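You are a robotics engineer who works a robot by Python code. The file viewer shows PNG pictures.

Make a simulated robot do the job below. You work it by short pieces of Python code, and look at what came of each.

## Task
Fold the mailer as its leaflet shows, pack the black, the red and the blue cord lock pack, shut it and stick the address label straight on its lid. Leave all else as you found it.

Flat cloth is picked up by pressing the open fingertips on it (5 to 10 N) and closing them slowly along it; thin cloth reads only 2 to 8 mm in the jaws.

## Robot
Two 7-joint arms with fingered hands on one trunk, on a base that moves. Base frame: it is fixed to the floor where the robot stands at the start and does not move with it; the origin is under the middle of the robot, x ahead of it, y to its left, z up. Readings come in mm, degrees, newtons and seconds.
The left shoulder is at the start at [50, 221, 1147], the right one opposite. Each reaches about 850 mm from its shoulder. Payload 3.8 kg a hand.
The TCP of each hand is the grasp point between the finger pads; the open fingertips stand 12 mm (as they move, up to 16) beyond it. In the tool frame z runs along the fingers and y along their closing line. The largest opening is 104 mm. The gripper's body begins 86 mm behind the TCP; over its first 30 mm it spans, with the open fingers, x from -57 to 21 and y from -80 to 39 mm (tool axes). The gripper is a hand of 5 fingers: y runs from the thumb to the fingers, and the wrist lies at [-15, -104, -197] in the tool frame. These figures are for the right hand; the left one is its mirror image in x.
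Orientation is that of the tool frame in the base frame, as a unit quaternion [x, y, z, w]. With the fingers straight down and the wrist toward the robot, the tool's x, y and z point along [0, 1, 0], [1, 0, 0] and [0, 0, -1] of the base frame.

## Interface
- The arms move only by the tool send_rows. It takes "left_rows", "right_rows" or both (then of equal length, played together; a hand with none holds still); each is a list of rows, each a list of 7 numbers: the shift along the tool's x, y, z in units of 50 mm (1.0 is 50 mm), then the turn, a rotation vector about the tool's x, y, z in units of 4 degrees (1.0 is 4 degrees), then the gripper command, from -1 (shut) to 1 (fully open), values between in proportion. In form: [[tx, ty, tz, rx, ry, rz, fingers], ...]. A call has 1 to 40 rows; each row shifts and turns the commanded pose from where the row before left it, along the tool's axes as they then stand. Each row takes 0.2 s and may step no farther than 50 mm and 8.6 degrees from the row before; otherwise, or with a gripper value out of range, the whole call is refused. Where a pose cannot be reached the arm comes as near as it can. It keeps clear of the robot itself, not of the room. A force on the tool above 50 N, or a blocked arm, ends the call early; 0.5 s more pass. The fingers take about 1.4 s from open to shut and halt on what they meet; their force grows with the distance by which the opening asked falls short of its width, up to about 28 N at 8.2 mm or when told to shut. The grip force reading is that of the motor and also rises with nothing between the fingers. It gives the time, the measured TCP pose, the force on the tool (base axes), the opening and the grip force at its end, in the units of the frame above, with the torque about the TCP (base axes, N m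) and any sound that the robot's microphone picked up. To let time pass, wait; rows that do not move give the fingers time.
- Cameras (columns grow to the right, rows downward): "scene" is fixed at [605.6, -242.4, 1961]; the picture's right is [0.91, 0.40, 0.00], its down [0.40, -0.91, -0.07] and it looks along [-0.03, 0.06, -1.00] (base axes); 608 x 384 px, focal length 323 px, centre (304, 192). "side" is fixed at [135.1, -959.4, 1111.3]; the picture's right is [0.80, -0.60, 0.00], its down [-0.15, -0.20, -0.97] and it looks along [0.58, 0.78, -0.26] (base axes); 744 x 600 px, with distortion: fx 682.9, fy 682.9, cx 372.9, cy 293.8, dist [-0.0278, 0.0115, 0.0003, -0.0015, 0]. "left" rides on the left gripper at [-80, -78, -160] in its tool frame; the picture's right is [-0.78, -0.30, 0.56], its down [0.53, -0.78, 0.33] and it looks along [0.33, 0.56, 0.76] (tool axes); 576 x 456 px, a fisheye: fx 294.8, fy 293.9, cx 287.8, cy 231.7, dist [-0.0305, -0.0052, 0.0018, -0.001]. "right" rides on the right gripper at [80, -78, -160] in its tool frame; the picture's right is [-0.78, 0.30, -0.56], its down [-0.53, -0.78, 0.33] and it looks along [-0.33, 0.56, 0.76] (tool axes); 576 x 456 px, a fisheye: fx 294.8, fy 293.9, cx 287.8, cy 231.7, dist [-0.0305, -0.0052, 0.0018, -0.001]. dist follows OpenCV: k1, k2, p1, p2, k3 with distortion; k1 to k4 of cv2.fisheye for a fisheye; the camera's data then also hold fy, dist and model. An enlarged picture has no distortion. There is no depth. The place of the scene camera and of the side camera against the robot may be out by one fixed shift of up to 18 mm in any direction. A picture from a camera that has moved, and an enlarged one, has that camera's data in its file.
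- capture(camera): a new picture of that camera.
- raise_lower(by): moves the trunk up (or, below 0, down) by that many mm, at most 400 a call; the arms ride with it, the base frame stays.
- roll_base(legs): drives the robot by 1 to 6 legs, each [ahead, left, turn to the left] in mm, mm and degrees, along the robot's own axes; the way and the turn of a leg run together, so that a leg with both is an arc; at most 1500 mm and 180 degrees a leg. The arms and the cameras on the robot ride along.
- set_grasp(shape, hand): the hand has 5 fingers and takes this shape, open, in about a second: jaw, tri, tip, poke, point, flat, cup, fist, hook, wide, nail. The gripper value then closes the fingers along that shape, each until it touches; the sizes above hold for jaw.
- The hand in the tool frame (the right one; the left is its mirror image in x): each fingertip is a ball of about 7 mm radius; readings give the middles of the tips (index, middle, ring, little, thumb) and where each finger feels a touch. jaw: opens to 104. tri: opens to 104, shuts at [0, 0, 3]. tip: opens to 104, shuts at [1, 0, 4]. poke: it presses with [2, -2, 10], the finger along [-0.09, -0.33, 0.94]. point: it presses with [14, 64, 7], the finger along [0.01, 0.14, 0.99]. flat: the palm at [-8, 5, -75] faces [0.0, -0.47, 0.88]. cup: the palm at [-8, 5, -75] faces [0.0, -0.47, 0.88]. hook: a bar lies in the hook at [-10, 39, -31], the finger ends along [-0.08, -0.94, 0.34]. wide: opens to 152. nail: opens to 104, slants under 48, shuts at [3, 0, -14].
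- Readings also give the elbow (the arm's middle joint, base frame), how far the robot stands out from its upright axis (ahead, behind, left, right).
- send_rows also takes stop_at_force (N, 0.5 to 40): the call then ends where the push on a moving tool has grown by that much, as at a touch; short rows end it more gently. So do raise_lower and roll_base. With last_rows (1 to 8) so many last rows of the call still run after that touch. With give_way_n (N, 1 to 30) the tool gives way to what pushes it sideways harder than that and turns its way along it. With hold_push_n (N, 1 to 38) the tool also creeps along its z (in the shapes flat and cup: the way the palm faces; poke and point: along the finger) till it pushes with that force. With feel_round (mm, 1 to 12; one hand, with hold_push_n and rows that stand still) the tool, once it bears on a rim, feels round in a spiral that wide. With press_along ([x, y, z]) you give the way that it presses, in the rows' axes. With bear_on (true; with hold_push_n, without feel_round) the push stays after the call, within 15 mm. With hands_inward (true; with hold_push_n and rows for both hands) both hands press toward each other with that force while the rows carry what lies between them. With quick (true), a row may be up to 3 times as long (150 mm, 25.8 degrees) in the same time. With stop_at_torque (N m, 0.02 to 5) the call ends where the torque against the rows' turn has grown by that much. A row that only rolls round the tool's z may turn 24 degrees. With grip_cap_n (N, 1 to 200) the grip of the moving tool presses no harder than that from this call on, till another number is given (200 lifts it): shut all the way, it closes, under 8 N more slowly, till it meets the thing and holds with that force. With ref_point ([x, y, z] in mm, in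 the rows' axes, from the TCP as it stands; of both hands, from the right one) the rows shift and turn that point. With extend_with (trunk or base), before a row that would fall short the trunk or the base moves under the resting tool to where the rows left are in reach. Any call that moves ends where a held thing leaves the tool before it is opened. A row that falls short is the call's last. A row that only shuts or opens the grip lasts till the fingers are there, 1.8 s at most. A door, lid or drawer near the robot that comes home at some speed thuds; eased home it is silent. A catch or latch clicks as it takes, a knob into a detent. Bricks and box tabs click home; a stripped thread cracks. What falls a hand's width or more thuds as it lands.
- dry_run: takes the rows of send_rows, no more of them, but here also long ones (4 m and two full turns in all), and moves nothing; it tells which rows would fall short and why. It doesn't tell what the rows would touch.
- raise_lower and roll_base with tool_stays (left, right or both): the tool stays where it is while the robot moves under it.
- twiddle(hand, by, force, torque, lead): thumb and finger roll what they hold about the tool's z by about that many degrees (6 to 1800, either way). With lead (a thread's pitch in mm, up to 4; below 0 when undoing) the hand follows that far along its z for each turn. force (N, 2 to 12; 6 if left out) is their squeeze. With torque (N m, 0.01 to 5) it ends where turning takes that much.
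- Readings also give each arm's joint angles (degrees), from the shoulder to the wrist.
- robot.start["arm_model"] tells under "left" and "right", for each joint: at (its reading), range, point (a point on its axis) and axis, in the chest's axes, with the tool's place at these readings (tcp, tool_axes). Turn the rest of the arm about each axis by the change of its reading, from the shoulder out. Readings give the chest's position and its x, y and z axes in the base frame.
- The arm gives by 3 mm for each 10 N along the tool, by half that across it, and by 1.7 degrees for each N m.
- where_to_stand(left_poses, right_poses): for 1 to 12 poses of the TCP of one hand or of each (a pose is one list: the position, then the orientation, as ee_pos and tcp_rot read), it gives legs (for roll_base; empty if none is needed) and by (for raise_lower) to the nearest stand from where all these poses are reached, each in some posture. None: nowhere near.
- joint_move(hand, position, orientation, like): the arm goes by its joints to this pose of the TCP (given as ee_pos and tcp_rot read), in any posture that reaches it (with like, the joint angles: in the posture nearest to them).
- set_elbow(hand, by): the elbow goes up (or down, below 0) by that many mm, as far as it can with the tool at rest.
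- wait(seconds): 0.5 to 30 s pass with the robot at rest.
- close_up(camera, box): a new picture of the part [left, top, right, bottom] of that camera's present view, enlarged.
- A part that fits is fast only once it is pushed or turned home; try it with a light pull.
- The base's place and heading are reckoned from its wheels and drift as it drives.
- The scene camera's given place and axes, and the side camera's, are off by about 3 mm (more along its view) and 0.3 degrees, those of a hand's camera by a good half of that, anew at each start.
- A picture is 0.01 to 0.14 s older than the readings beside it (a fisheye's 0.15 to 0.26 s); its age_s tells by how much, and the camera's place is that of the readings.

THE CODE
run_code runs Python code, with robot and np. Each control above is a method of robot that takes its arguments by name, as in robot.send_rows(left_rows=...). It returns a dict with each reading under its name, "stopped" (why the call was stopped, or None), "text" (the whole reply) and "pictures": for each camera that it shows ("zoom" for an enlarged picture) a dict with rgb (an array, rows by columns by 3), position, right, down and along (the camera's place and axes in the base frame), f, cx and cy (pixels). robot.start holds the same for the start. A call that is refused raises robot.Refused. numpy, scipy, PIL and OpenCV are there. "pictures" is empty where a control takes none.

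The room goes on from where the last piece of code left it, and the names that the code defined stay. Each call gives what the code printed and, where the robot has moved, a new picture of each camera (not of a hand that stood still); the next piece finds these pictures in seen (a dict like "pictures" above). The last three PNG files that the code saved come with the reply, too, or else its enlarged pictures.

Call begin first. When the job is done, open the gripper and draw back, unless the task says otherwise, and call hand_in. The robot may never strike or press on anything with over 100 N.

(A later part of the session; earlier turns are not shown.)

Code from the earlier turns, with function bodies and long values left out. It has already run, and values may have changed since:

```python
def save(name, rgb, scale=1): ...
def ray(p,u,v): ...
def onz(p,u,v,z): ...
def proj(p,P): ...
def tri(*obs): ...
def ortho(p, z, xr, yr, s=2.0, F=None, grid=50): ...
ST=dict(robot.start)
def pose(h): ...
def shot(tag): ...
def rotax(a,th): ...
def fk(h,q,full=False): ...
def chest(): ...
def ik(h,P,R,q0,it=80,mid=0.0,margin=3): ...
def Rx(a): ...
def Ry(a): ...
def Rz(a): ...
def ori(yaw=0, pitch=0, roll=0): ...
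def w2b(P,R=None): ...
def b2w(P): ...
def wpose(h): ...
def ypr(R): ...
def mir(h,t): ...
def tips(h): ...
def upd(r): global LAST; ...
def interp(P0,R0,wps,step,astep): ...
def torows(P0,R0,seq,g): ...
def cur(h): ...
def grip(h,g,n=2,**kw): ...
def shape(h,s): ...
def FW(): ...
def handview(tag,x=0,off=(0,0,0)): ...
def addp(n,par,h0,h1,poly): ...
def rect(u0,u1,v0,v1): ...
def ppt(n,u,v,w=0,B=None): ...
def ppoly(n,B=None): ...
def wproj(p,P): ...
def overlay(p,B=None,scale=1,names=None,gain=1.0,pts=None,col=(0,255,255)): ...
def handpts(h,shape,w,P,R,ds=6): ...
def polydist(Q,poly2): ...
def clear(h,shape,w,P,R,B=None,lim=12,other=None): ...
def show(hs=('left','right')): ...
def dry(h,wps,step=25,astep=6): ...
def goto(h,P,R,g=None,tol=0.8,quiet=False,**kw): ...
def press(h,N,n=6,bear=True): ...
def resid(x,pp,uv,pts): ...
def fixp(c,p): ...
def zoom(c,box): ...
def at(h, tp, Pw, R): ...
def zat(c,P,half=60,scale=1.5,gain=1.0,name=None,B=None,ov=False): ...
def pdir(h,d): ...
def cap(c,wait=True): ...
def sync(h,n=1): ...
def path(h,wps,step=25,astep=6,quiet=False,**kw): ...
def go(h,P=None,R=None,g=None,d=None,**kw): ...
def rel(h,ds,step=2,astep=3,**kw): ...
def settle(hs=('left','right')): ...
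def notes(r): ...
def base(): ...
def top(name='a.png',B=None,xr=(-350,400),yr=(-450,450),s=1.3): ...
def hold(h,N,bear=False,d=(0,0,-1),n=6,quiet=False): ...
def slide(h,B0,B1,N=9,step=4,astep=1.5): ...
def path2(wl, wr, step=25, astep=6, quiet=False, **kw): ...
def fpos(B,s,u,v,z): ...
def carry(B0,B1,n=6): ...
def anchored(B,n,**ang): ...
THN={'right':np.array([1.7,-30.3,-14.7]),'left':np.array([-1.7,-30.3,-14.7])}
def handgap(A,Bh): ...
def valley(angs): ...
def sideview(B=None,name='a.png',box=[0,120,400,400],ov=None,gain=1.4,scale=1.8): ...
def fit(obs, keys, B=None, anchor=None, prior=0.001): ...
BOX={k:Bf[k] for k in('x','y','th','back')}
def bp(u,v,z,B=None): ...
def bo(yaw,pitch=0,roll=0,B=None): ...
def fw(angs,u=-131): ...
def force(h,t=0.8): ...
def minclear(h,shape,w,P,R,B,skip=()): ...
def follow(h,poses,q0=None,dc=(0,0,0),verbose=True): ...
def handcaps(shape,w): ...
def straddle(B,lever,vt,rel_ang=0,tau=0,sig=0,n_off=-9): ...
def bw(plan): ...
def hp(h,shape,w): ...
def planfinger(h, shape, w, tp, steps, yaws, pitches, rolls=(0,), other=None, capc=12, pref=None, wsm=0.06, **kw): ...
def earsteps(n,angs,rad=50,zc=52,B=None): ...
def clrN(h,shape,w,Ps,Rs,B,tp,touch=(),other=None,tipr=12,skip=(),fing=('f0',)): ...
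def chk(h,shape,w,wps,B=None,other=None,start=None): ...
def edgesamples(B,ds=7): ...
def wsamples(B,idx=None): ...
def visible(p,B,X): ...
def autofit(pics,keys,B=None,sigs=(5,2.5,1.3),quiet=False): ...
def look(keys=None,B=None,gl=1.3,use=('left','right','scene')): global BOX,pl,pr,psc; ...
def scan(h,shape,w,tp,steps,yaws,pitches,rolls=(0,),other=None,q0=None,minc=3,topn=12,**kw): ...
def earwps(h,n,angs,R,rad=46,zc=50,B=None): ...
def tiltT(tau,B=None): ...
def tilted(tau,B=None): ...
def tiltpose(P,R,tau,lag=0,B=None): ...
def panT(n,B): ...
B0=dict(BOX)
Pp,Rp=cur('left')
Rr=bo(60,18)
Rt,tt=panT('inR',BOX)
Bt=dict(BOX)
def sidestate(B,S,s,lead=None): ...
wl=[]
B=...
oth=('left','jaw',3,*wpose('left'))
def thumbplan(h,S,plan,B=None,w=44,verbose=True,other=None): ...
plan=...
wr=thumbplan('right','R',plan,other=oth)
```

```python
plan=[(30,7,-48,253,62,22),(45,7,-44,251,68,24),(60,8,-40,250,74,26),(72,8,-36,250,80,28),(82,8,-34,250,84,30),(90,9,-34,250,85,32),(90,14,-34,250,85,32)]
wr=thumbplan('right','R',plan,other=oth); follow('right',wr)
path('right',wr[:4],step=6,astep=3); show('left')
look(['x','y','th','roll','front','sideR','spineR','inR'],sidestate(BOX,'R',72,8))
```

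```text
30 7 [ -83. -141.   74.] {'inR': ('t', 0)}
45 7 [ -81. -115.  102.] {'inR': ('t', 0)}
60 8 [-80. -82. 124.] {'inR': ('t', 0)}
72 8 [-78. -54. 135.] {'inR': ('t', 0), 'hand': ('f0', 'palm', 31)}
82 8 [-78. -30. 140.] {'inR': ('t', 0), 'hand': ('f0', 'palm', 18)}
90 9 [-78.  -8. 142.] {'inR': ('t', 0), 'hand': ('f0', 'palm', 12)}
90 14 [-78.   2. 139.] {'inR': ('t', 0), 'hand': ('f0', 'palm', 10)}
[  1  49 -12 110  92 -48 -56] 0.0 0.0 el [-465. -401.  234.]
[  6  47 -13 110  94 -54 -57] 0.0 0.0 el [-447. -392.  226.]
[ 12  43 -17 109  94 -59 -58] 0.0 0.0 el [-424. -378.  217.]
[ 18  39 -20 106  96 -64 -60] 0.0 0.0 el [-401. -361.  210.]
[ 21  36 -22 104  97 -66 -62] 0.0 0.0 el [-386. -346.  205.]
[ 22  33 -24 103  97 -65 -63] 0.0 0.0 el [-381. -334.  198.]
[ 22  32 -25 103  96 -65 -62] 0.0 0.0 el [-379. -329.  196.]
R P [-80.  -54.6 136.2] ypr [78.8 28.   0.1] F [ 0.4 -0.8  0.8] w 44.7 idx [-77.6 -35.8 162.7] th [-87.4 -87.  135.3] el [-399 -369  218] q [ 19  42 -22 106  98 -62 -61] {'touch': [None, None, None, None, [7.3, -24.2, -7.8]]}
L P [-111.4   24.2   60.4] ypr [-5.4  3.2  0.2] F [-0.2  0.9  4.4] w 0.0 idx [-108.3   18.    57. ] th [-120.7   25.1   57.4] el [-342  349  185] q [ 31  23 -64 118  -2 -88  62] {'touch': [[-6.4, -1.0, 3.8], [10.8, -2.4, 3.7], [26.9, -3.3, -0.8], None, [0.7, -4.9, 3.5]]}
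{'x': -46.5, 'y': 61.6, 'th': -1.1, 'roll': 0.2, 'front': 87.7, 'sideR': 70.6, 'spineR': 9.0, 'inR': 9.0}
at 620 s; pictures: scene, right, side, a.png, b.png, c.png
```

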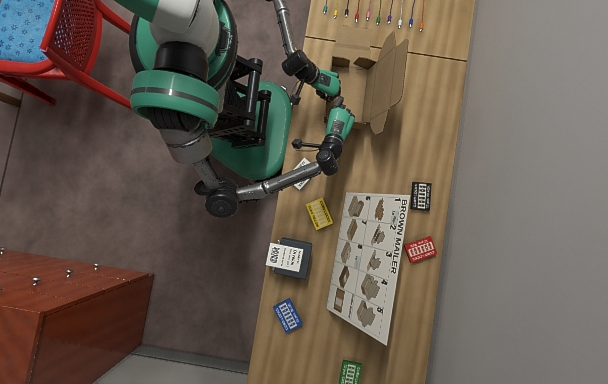

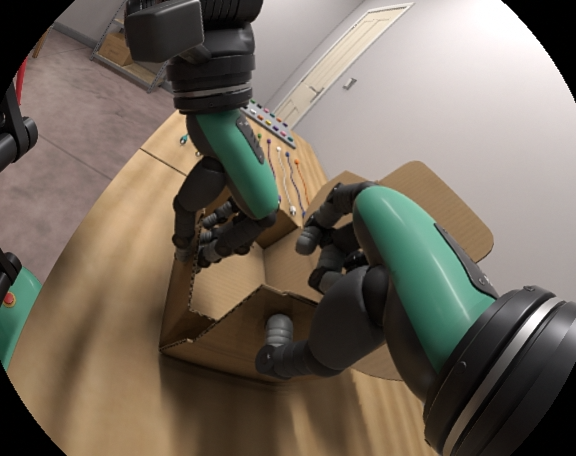

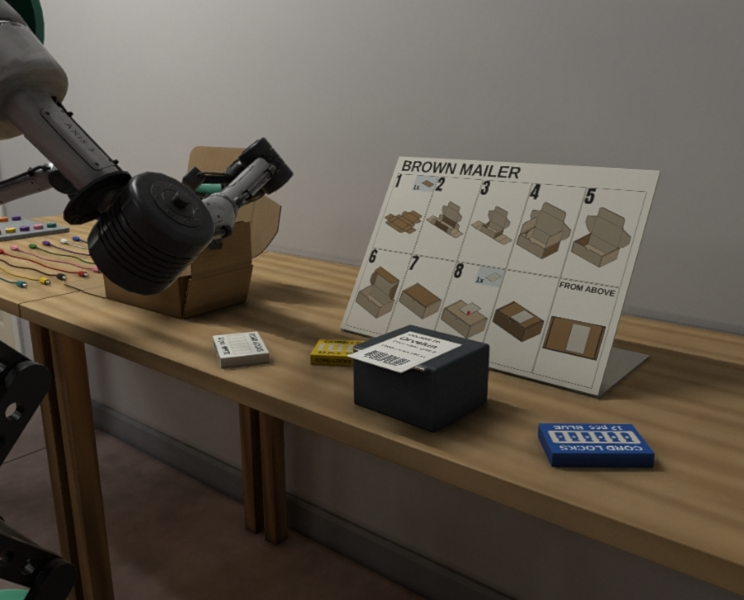

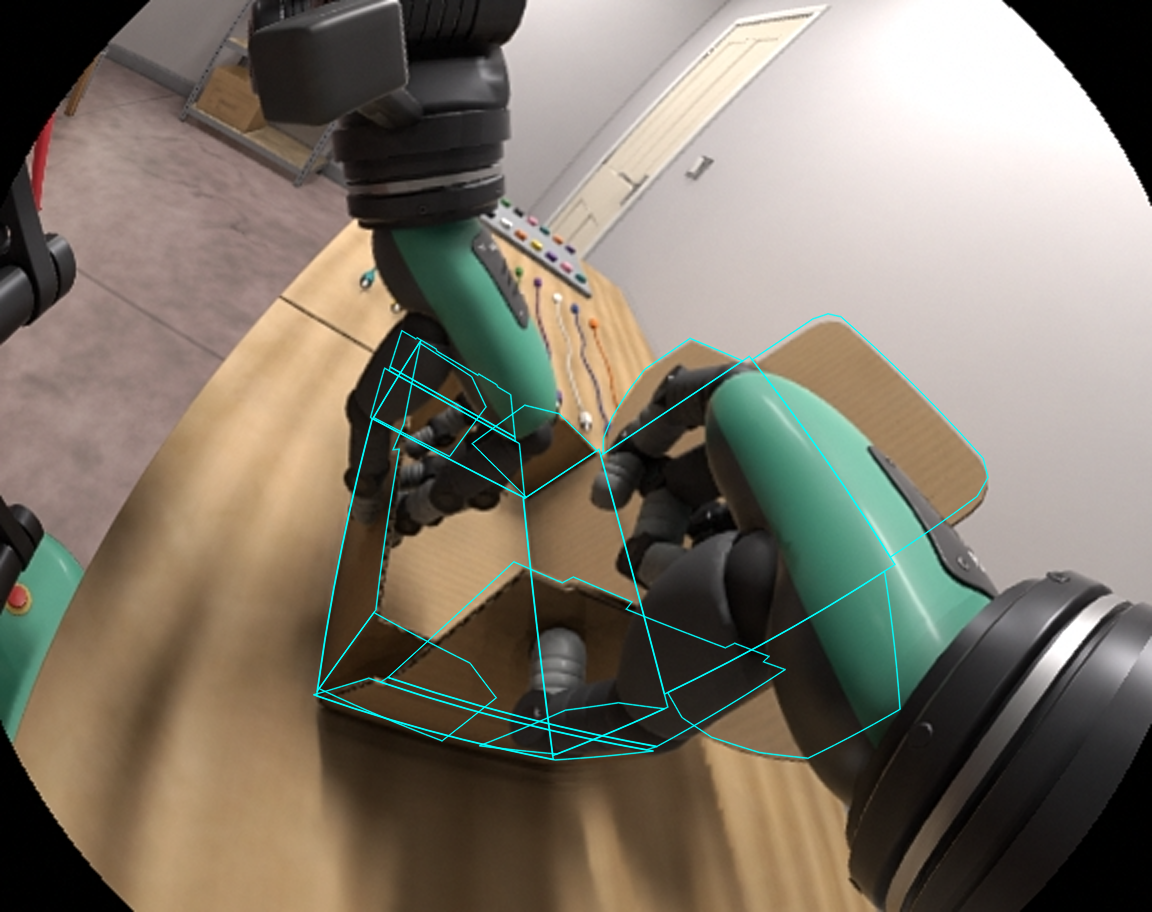

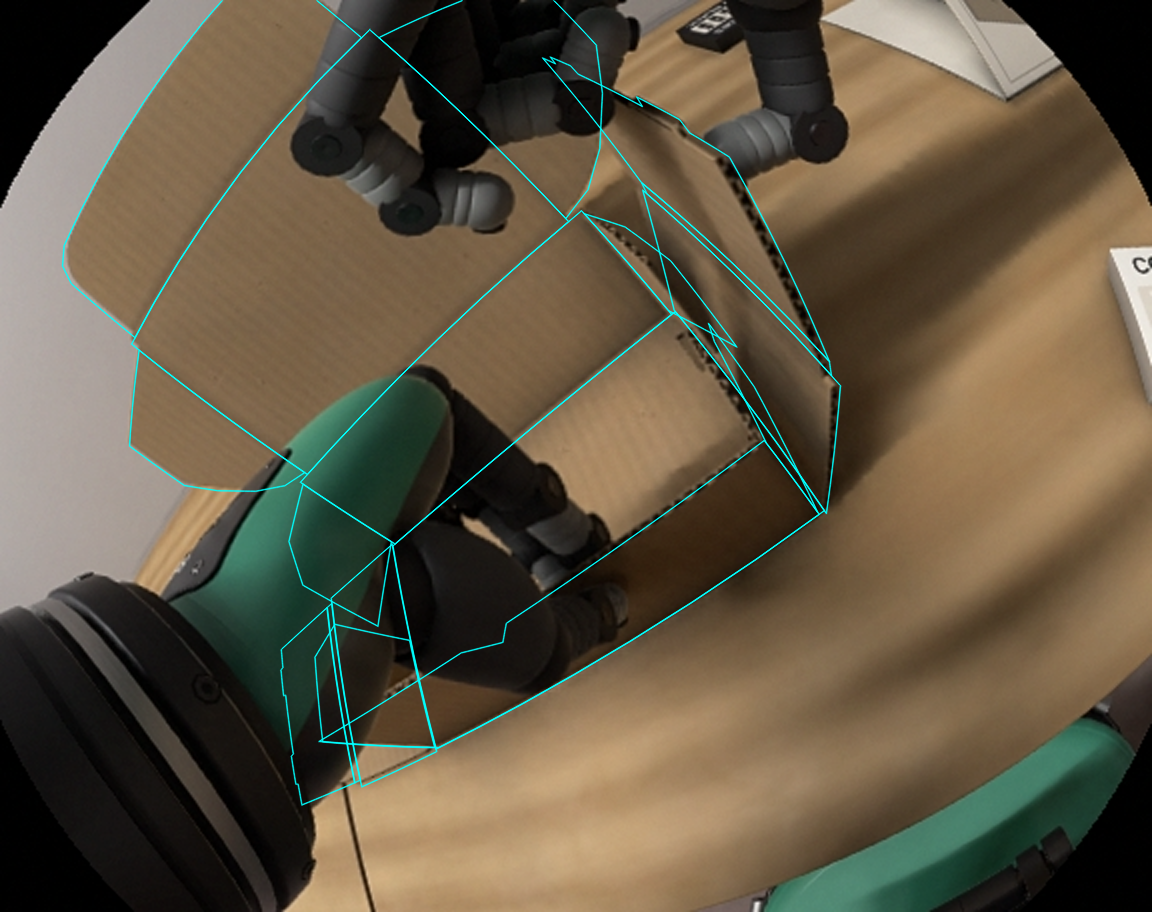

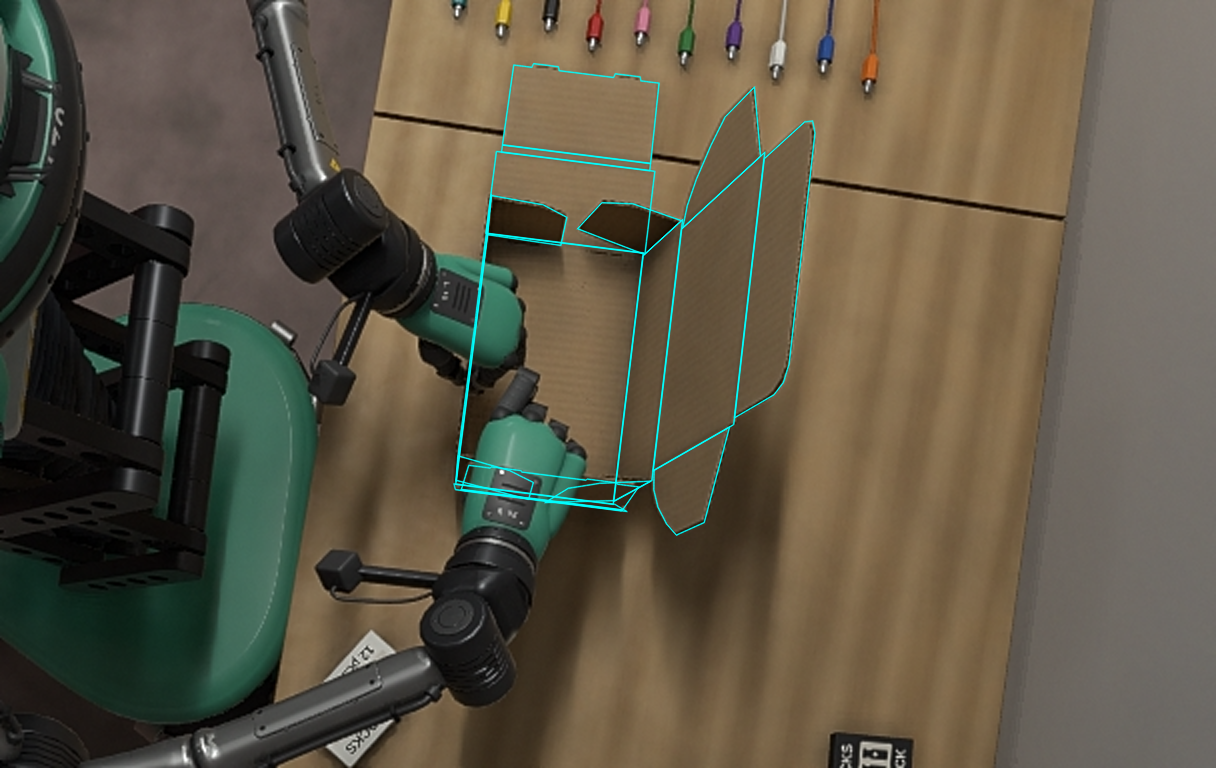

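```python
BOX['roll']=0
plan=[(82,9,-28,250,82,30),(90,10,-24,250,82,32),(90,14,-24,250,82,32)]
wr=thumbplan('right','R',plan,other=oth)
for x in wr:
    path('right',[x],step=5,astep=3,quiet=True); print(force('right',0.5))
look(['x','y','th','roll','front','back','sideR','spineR','inR'],sidestate(BOX,'R',89,14))
```

```text
82 9 [-70. -28. 140.] {'inR': ('t', 0), 'hand': ('f0', 'palm', 21)}
90 10 [-66.  -7. 141.] {'inR': ('t', 0), 'hand': ('f0', 'palm', 19)}
90 14 [-66.   1. 139.] {'inR': ('t', 0), 'hand': ('f0', 'palm', 18)}
[ 0.7  0.2 -0.3]
[-0.1 -1.3 -0.3]
[ 0.5 -1.1  0.6]
{'x': -46.6, 'y': 59.9, 'th': -1.1, 'roll': -0.1, 'front': 89.4, 'back': 75.7, 'sideR': 90.1, 'spineR': 14.0, 'inR': 14.1}
at 626 s; pictures: scene, right, side, a.png, b.png, c.png
```

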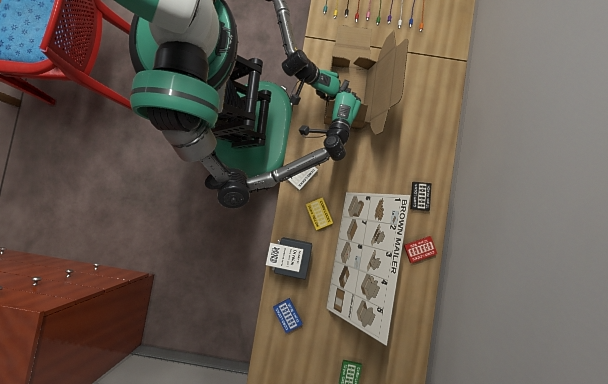

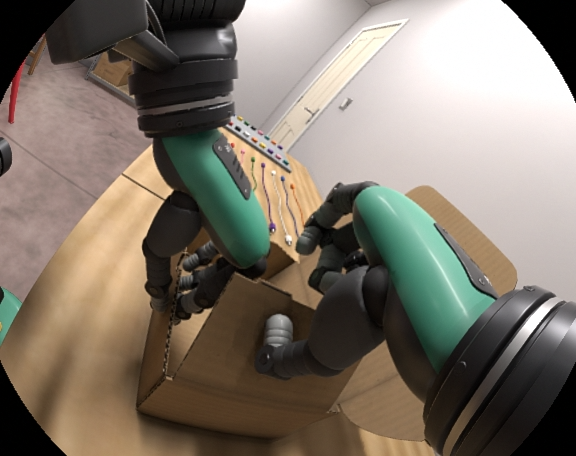

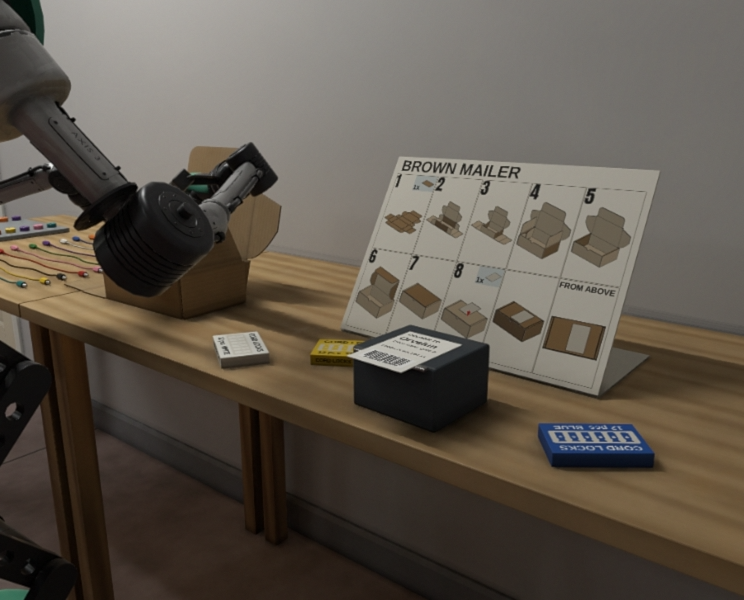

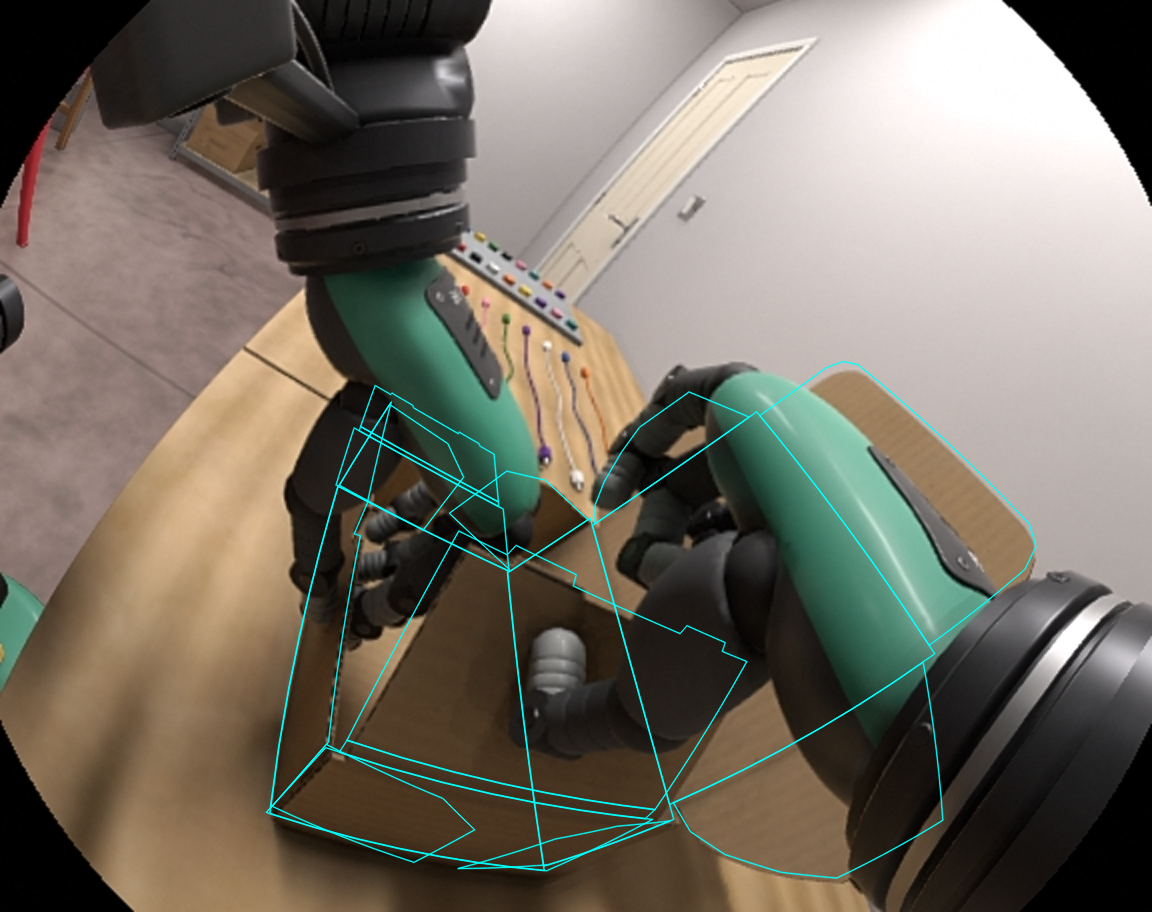

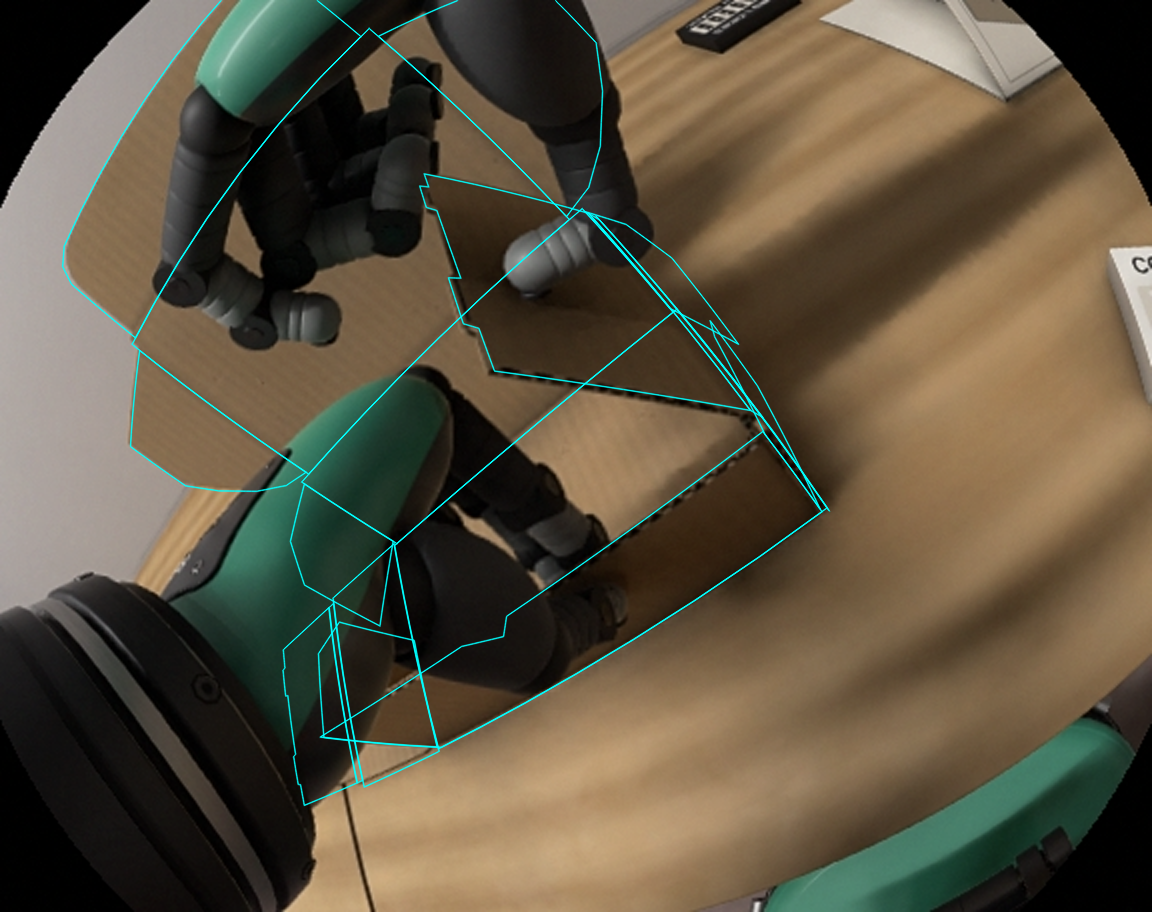

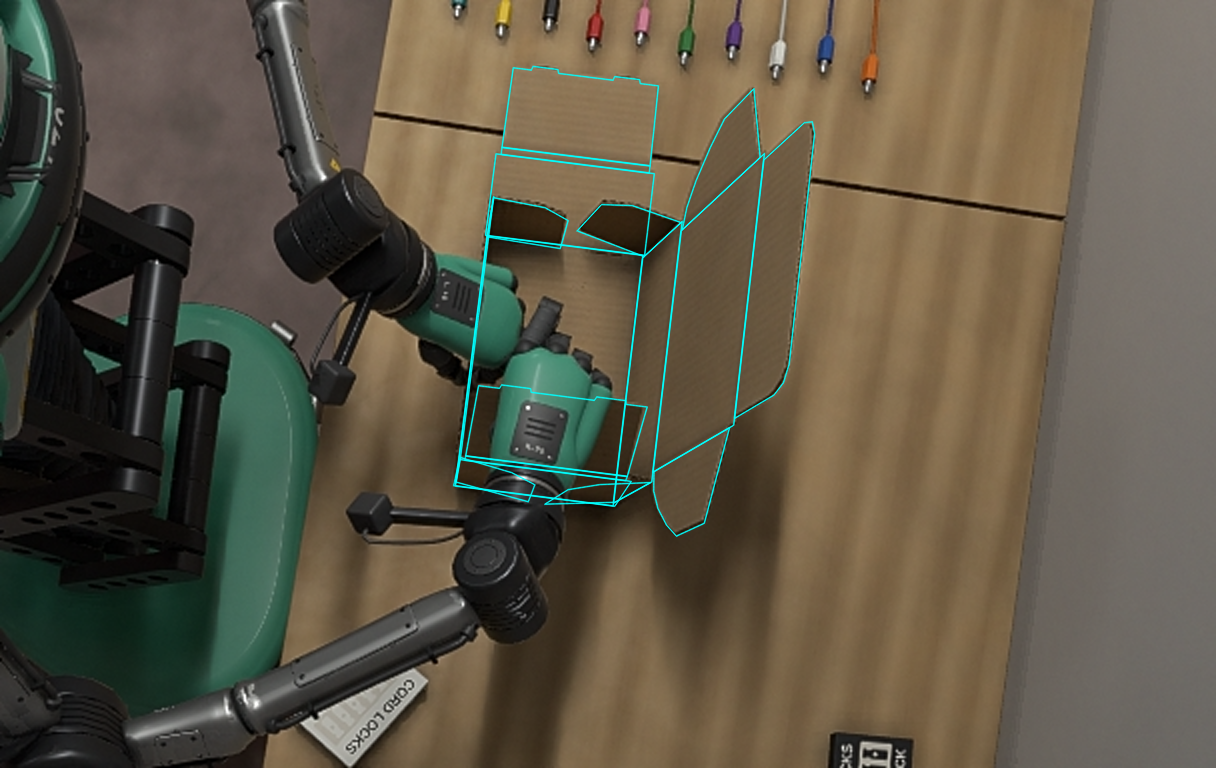

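```python
BOX.update(roll=0,y=61)
wr=thumbplan('right','R',[(85,9,-26,250,82,30),(75,5,-28,250,80,28),(66,2,-30,252,78,26),(58,0,-30,254,76,24)],other=oth)
path('right',wr,step=7,astep=3)
look(['x','y','th','front','back','sideR','spineR','inR'],sidestate(BOX,'R',63,1))
```

```text
85 9 [-68. -21. 141.] {'inR': ('t', 0), 'hand': ('f0', 'palm', 20)}
75 5 [-70. -54. 136.] {'inR': ('t', 0), 'hand': ('f0', 'palm', 35)}
66 2 [-71. -81. 126.] {'inR': ('t', 0)}
58 0 [ -71. -102.  114.] {'inR': ('t', 0)}
R P [ -72.1 -102.8  116.5] ypr [75.  24.3 -0.1] F [-1.   0.8 -0.8] w 44.8 idx [-68.  -82.6 141.7] th [ -81.4 -135.2  118. ] el [-410 -388  227] q [ 16  46 -19 104  99 -61 -62] 
{'x': -46.3, 'y': 61.4, 'th': -1.3, 'front': 87.1, 'back': 75.6, 'sideR': 53.3, 'spineR': 9.2, 'inR': 9.6}
at 630 s; pictures: scene, right, side, a.png, b.png, c.png
```

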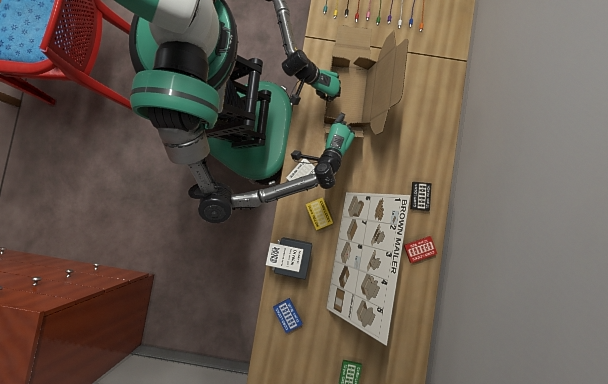

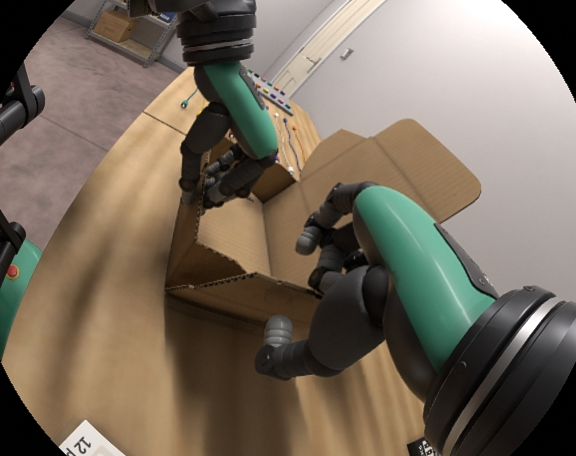

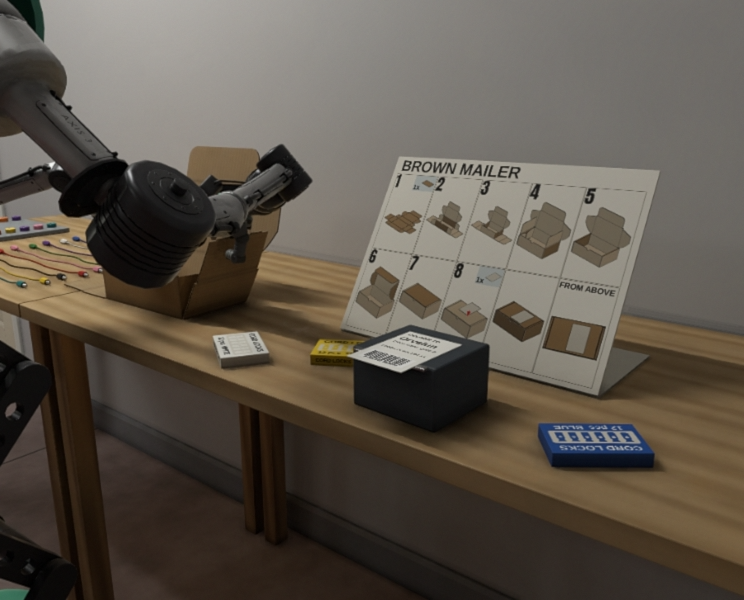

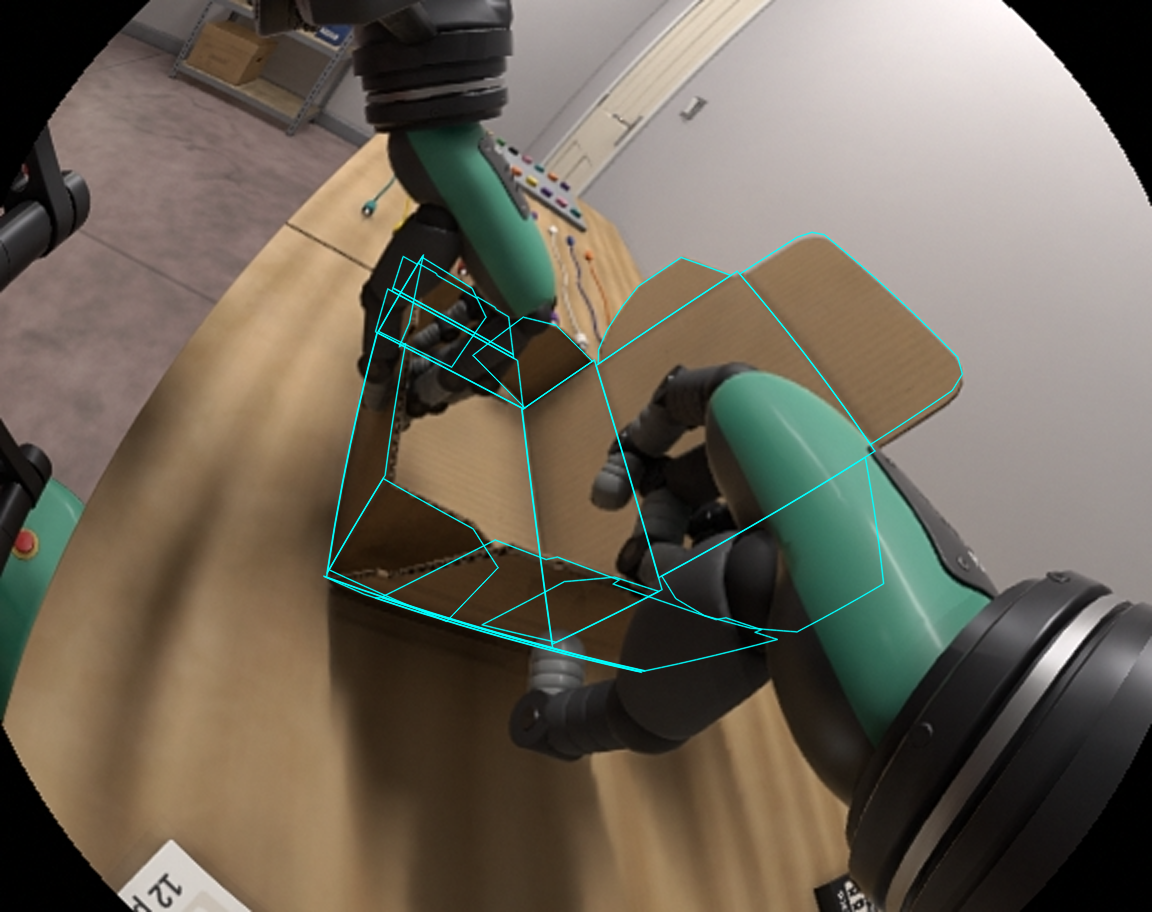

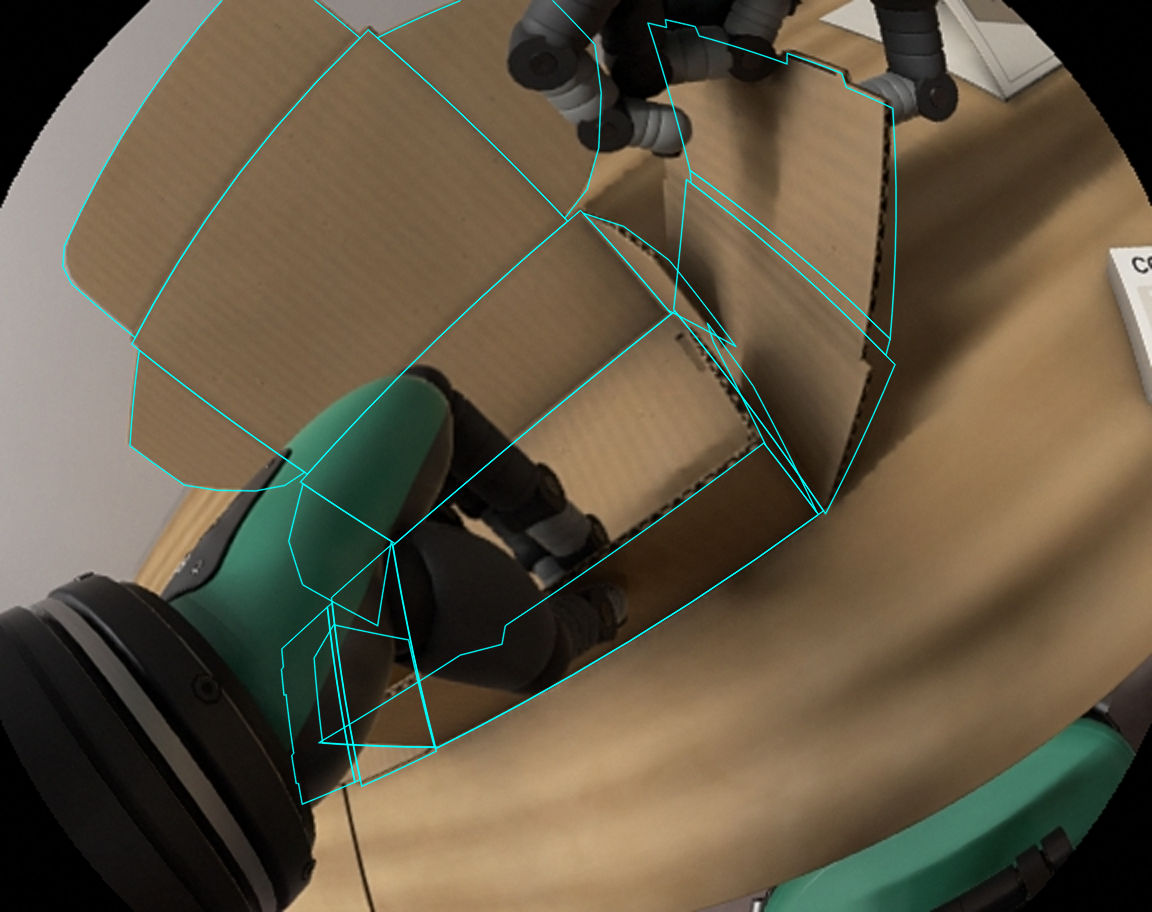

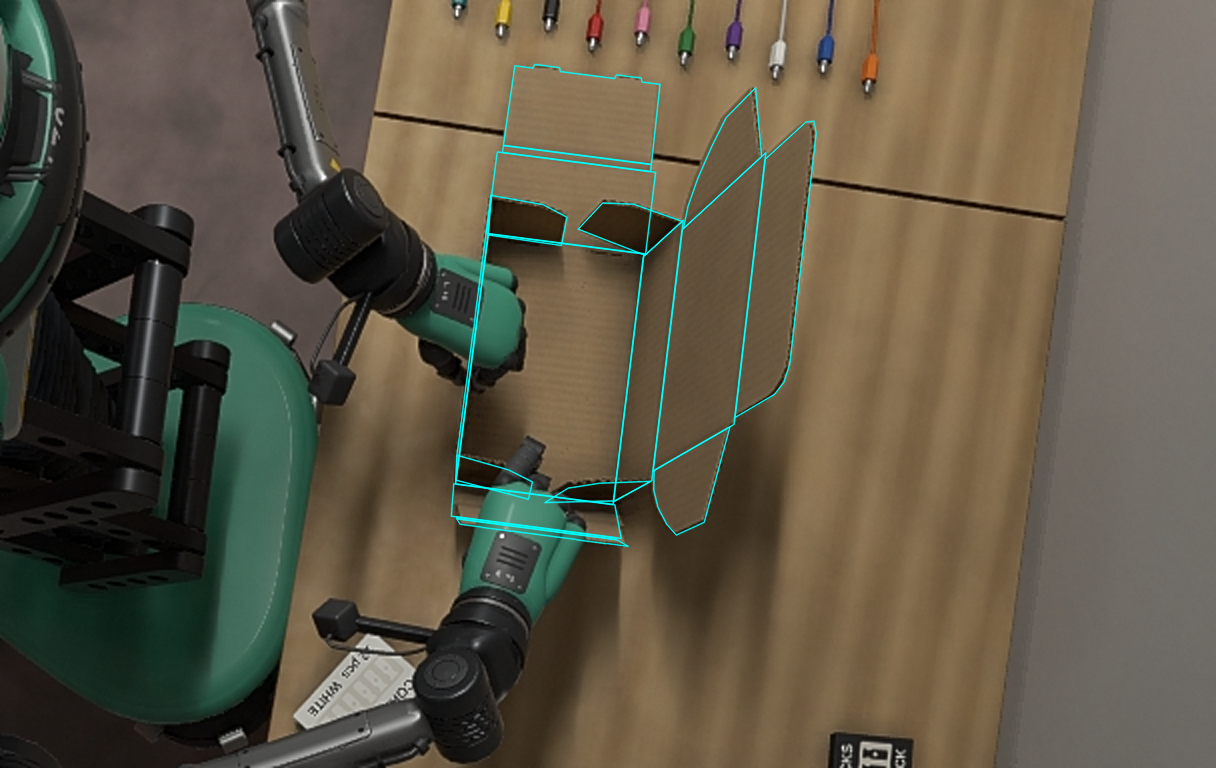

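```python
BOX=sidestate(BOX,'R',62,1)
P,R=cur('right'); wr=[(P+[0,-16,45],R),(P+[-40,-50,90],bo(55,15))]
chk('right','nail',44,wr,other=oth); path('right',wr,step=12,quiet=True)
P,R=cur('left')
path('left',[(P+[0,0,3.5],R),(P+[0,-40,3.5],R),(P+[0,-40,1.5],R)],step=5)
grip('left',-0.35,3); settle(('left',))
P,R=cur('left'); path('left',[(P+[0,0,50],R),(P+[-20,90,110],bo(-35,5))],step=15,quiet=True)
shape('left','nail'); grip('left',-0.15); shape('right','jaw'); grip('right',-0.35)
look(['x','y','th','front','back','sideR','spineR','inR','efL','ebL'],{**BOX,'y':BOX['y']-40})
print(np.array(ST['left_fingertips']))
```

```text
clear [(5.7, 'inR:f1'), (31.3, 'inR:t')]
L P [-110.5  -18.    60.6] ypr [-5.3  3.2 -0.2] F [-1.   0.6  0.3] w 0.0 idx [-108.7  -25.2   56.9] th [-119.6  -18.    56.8] el [-333  312  179] q [ 32  16 -65 112  -4 -90  63] {'touch': [[-7.1, -2.3, 4.3], [10.4, -2.6, 3.5], [26.8, -4.9, -0.2], None, [-0.1, -4.7, 2.9]]}
off by [-3.3  1.1  2.2]
{'x': -47.1, 'y': 22.9, 'th': -0.5, 'front': 88.3, 'back': 75.6, 'sideR': 64.6, 'spineR': -2.2, 'inR': -1.8, 'efL': 91.5, 'ebL': 84.0}
[[ -0.4  29.8 -13.5]
 [  9.   -4.7 -46.4]
 [ 24.8  -7.  -54.9]
 [ 35.8  -7.3 -62.2]
 [ -1.9 -30.3 -14.5]]
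at 647 s; pictures: scene, right, left, side, a.png, b.png, c.png
```

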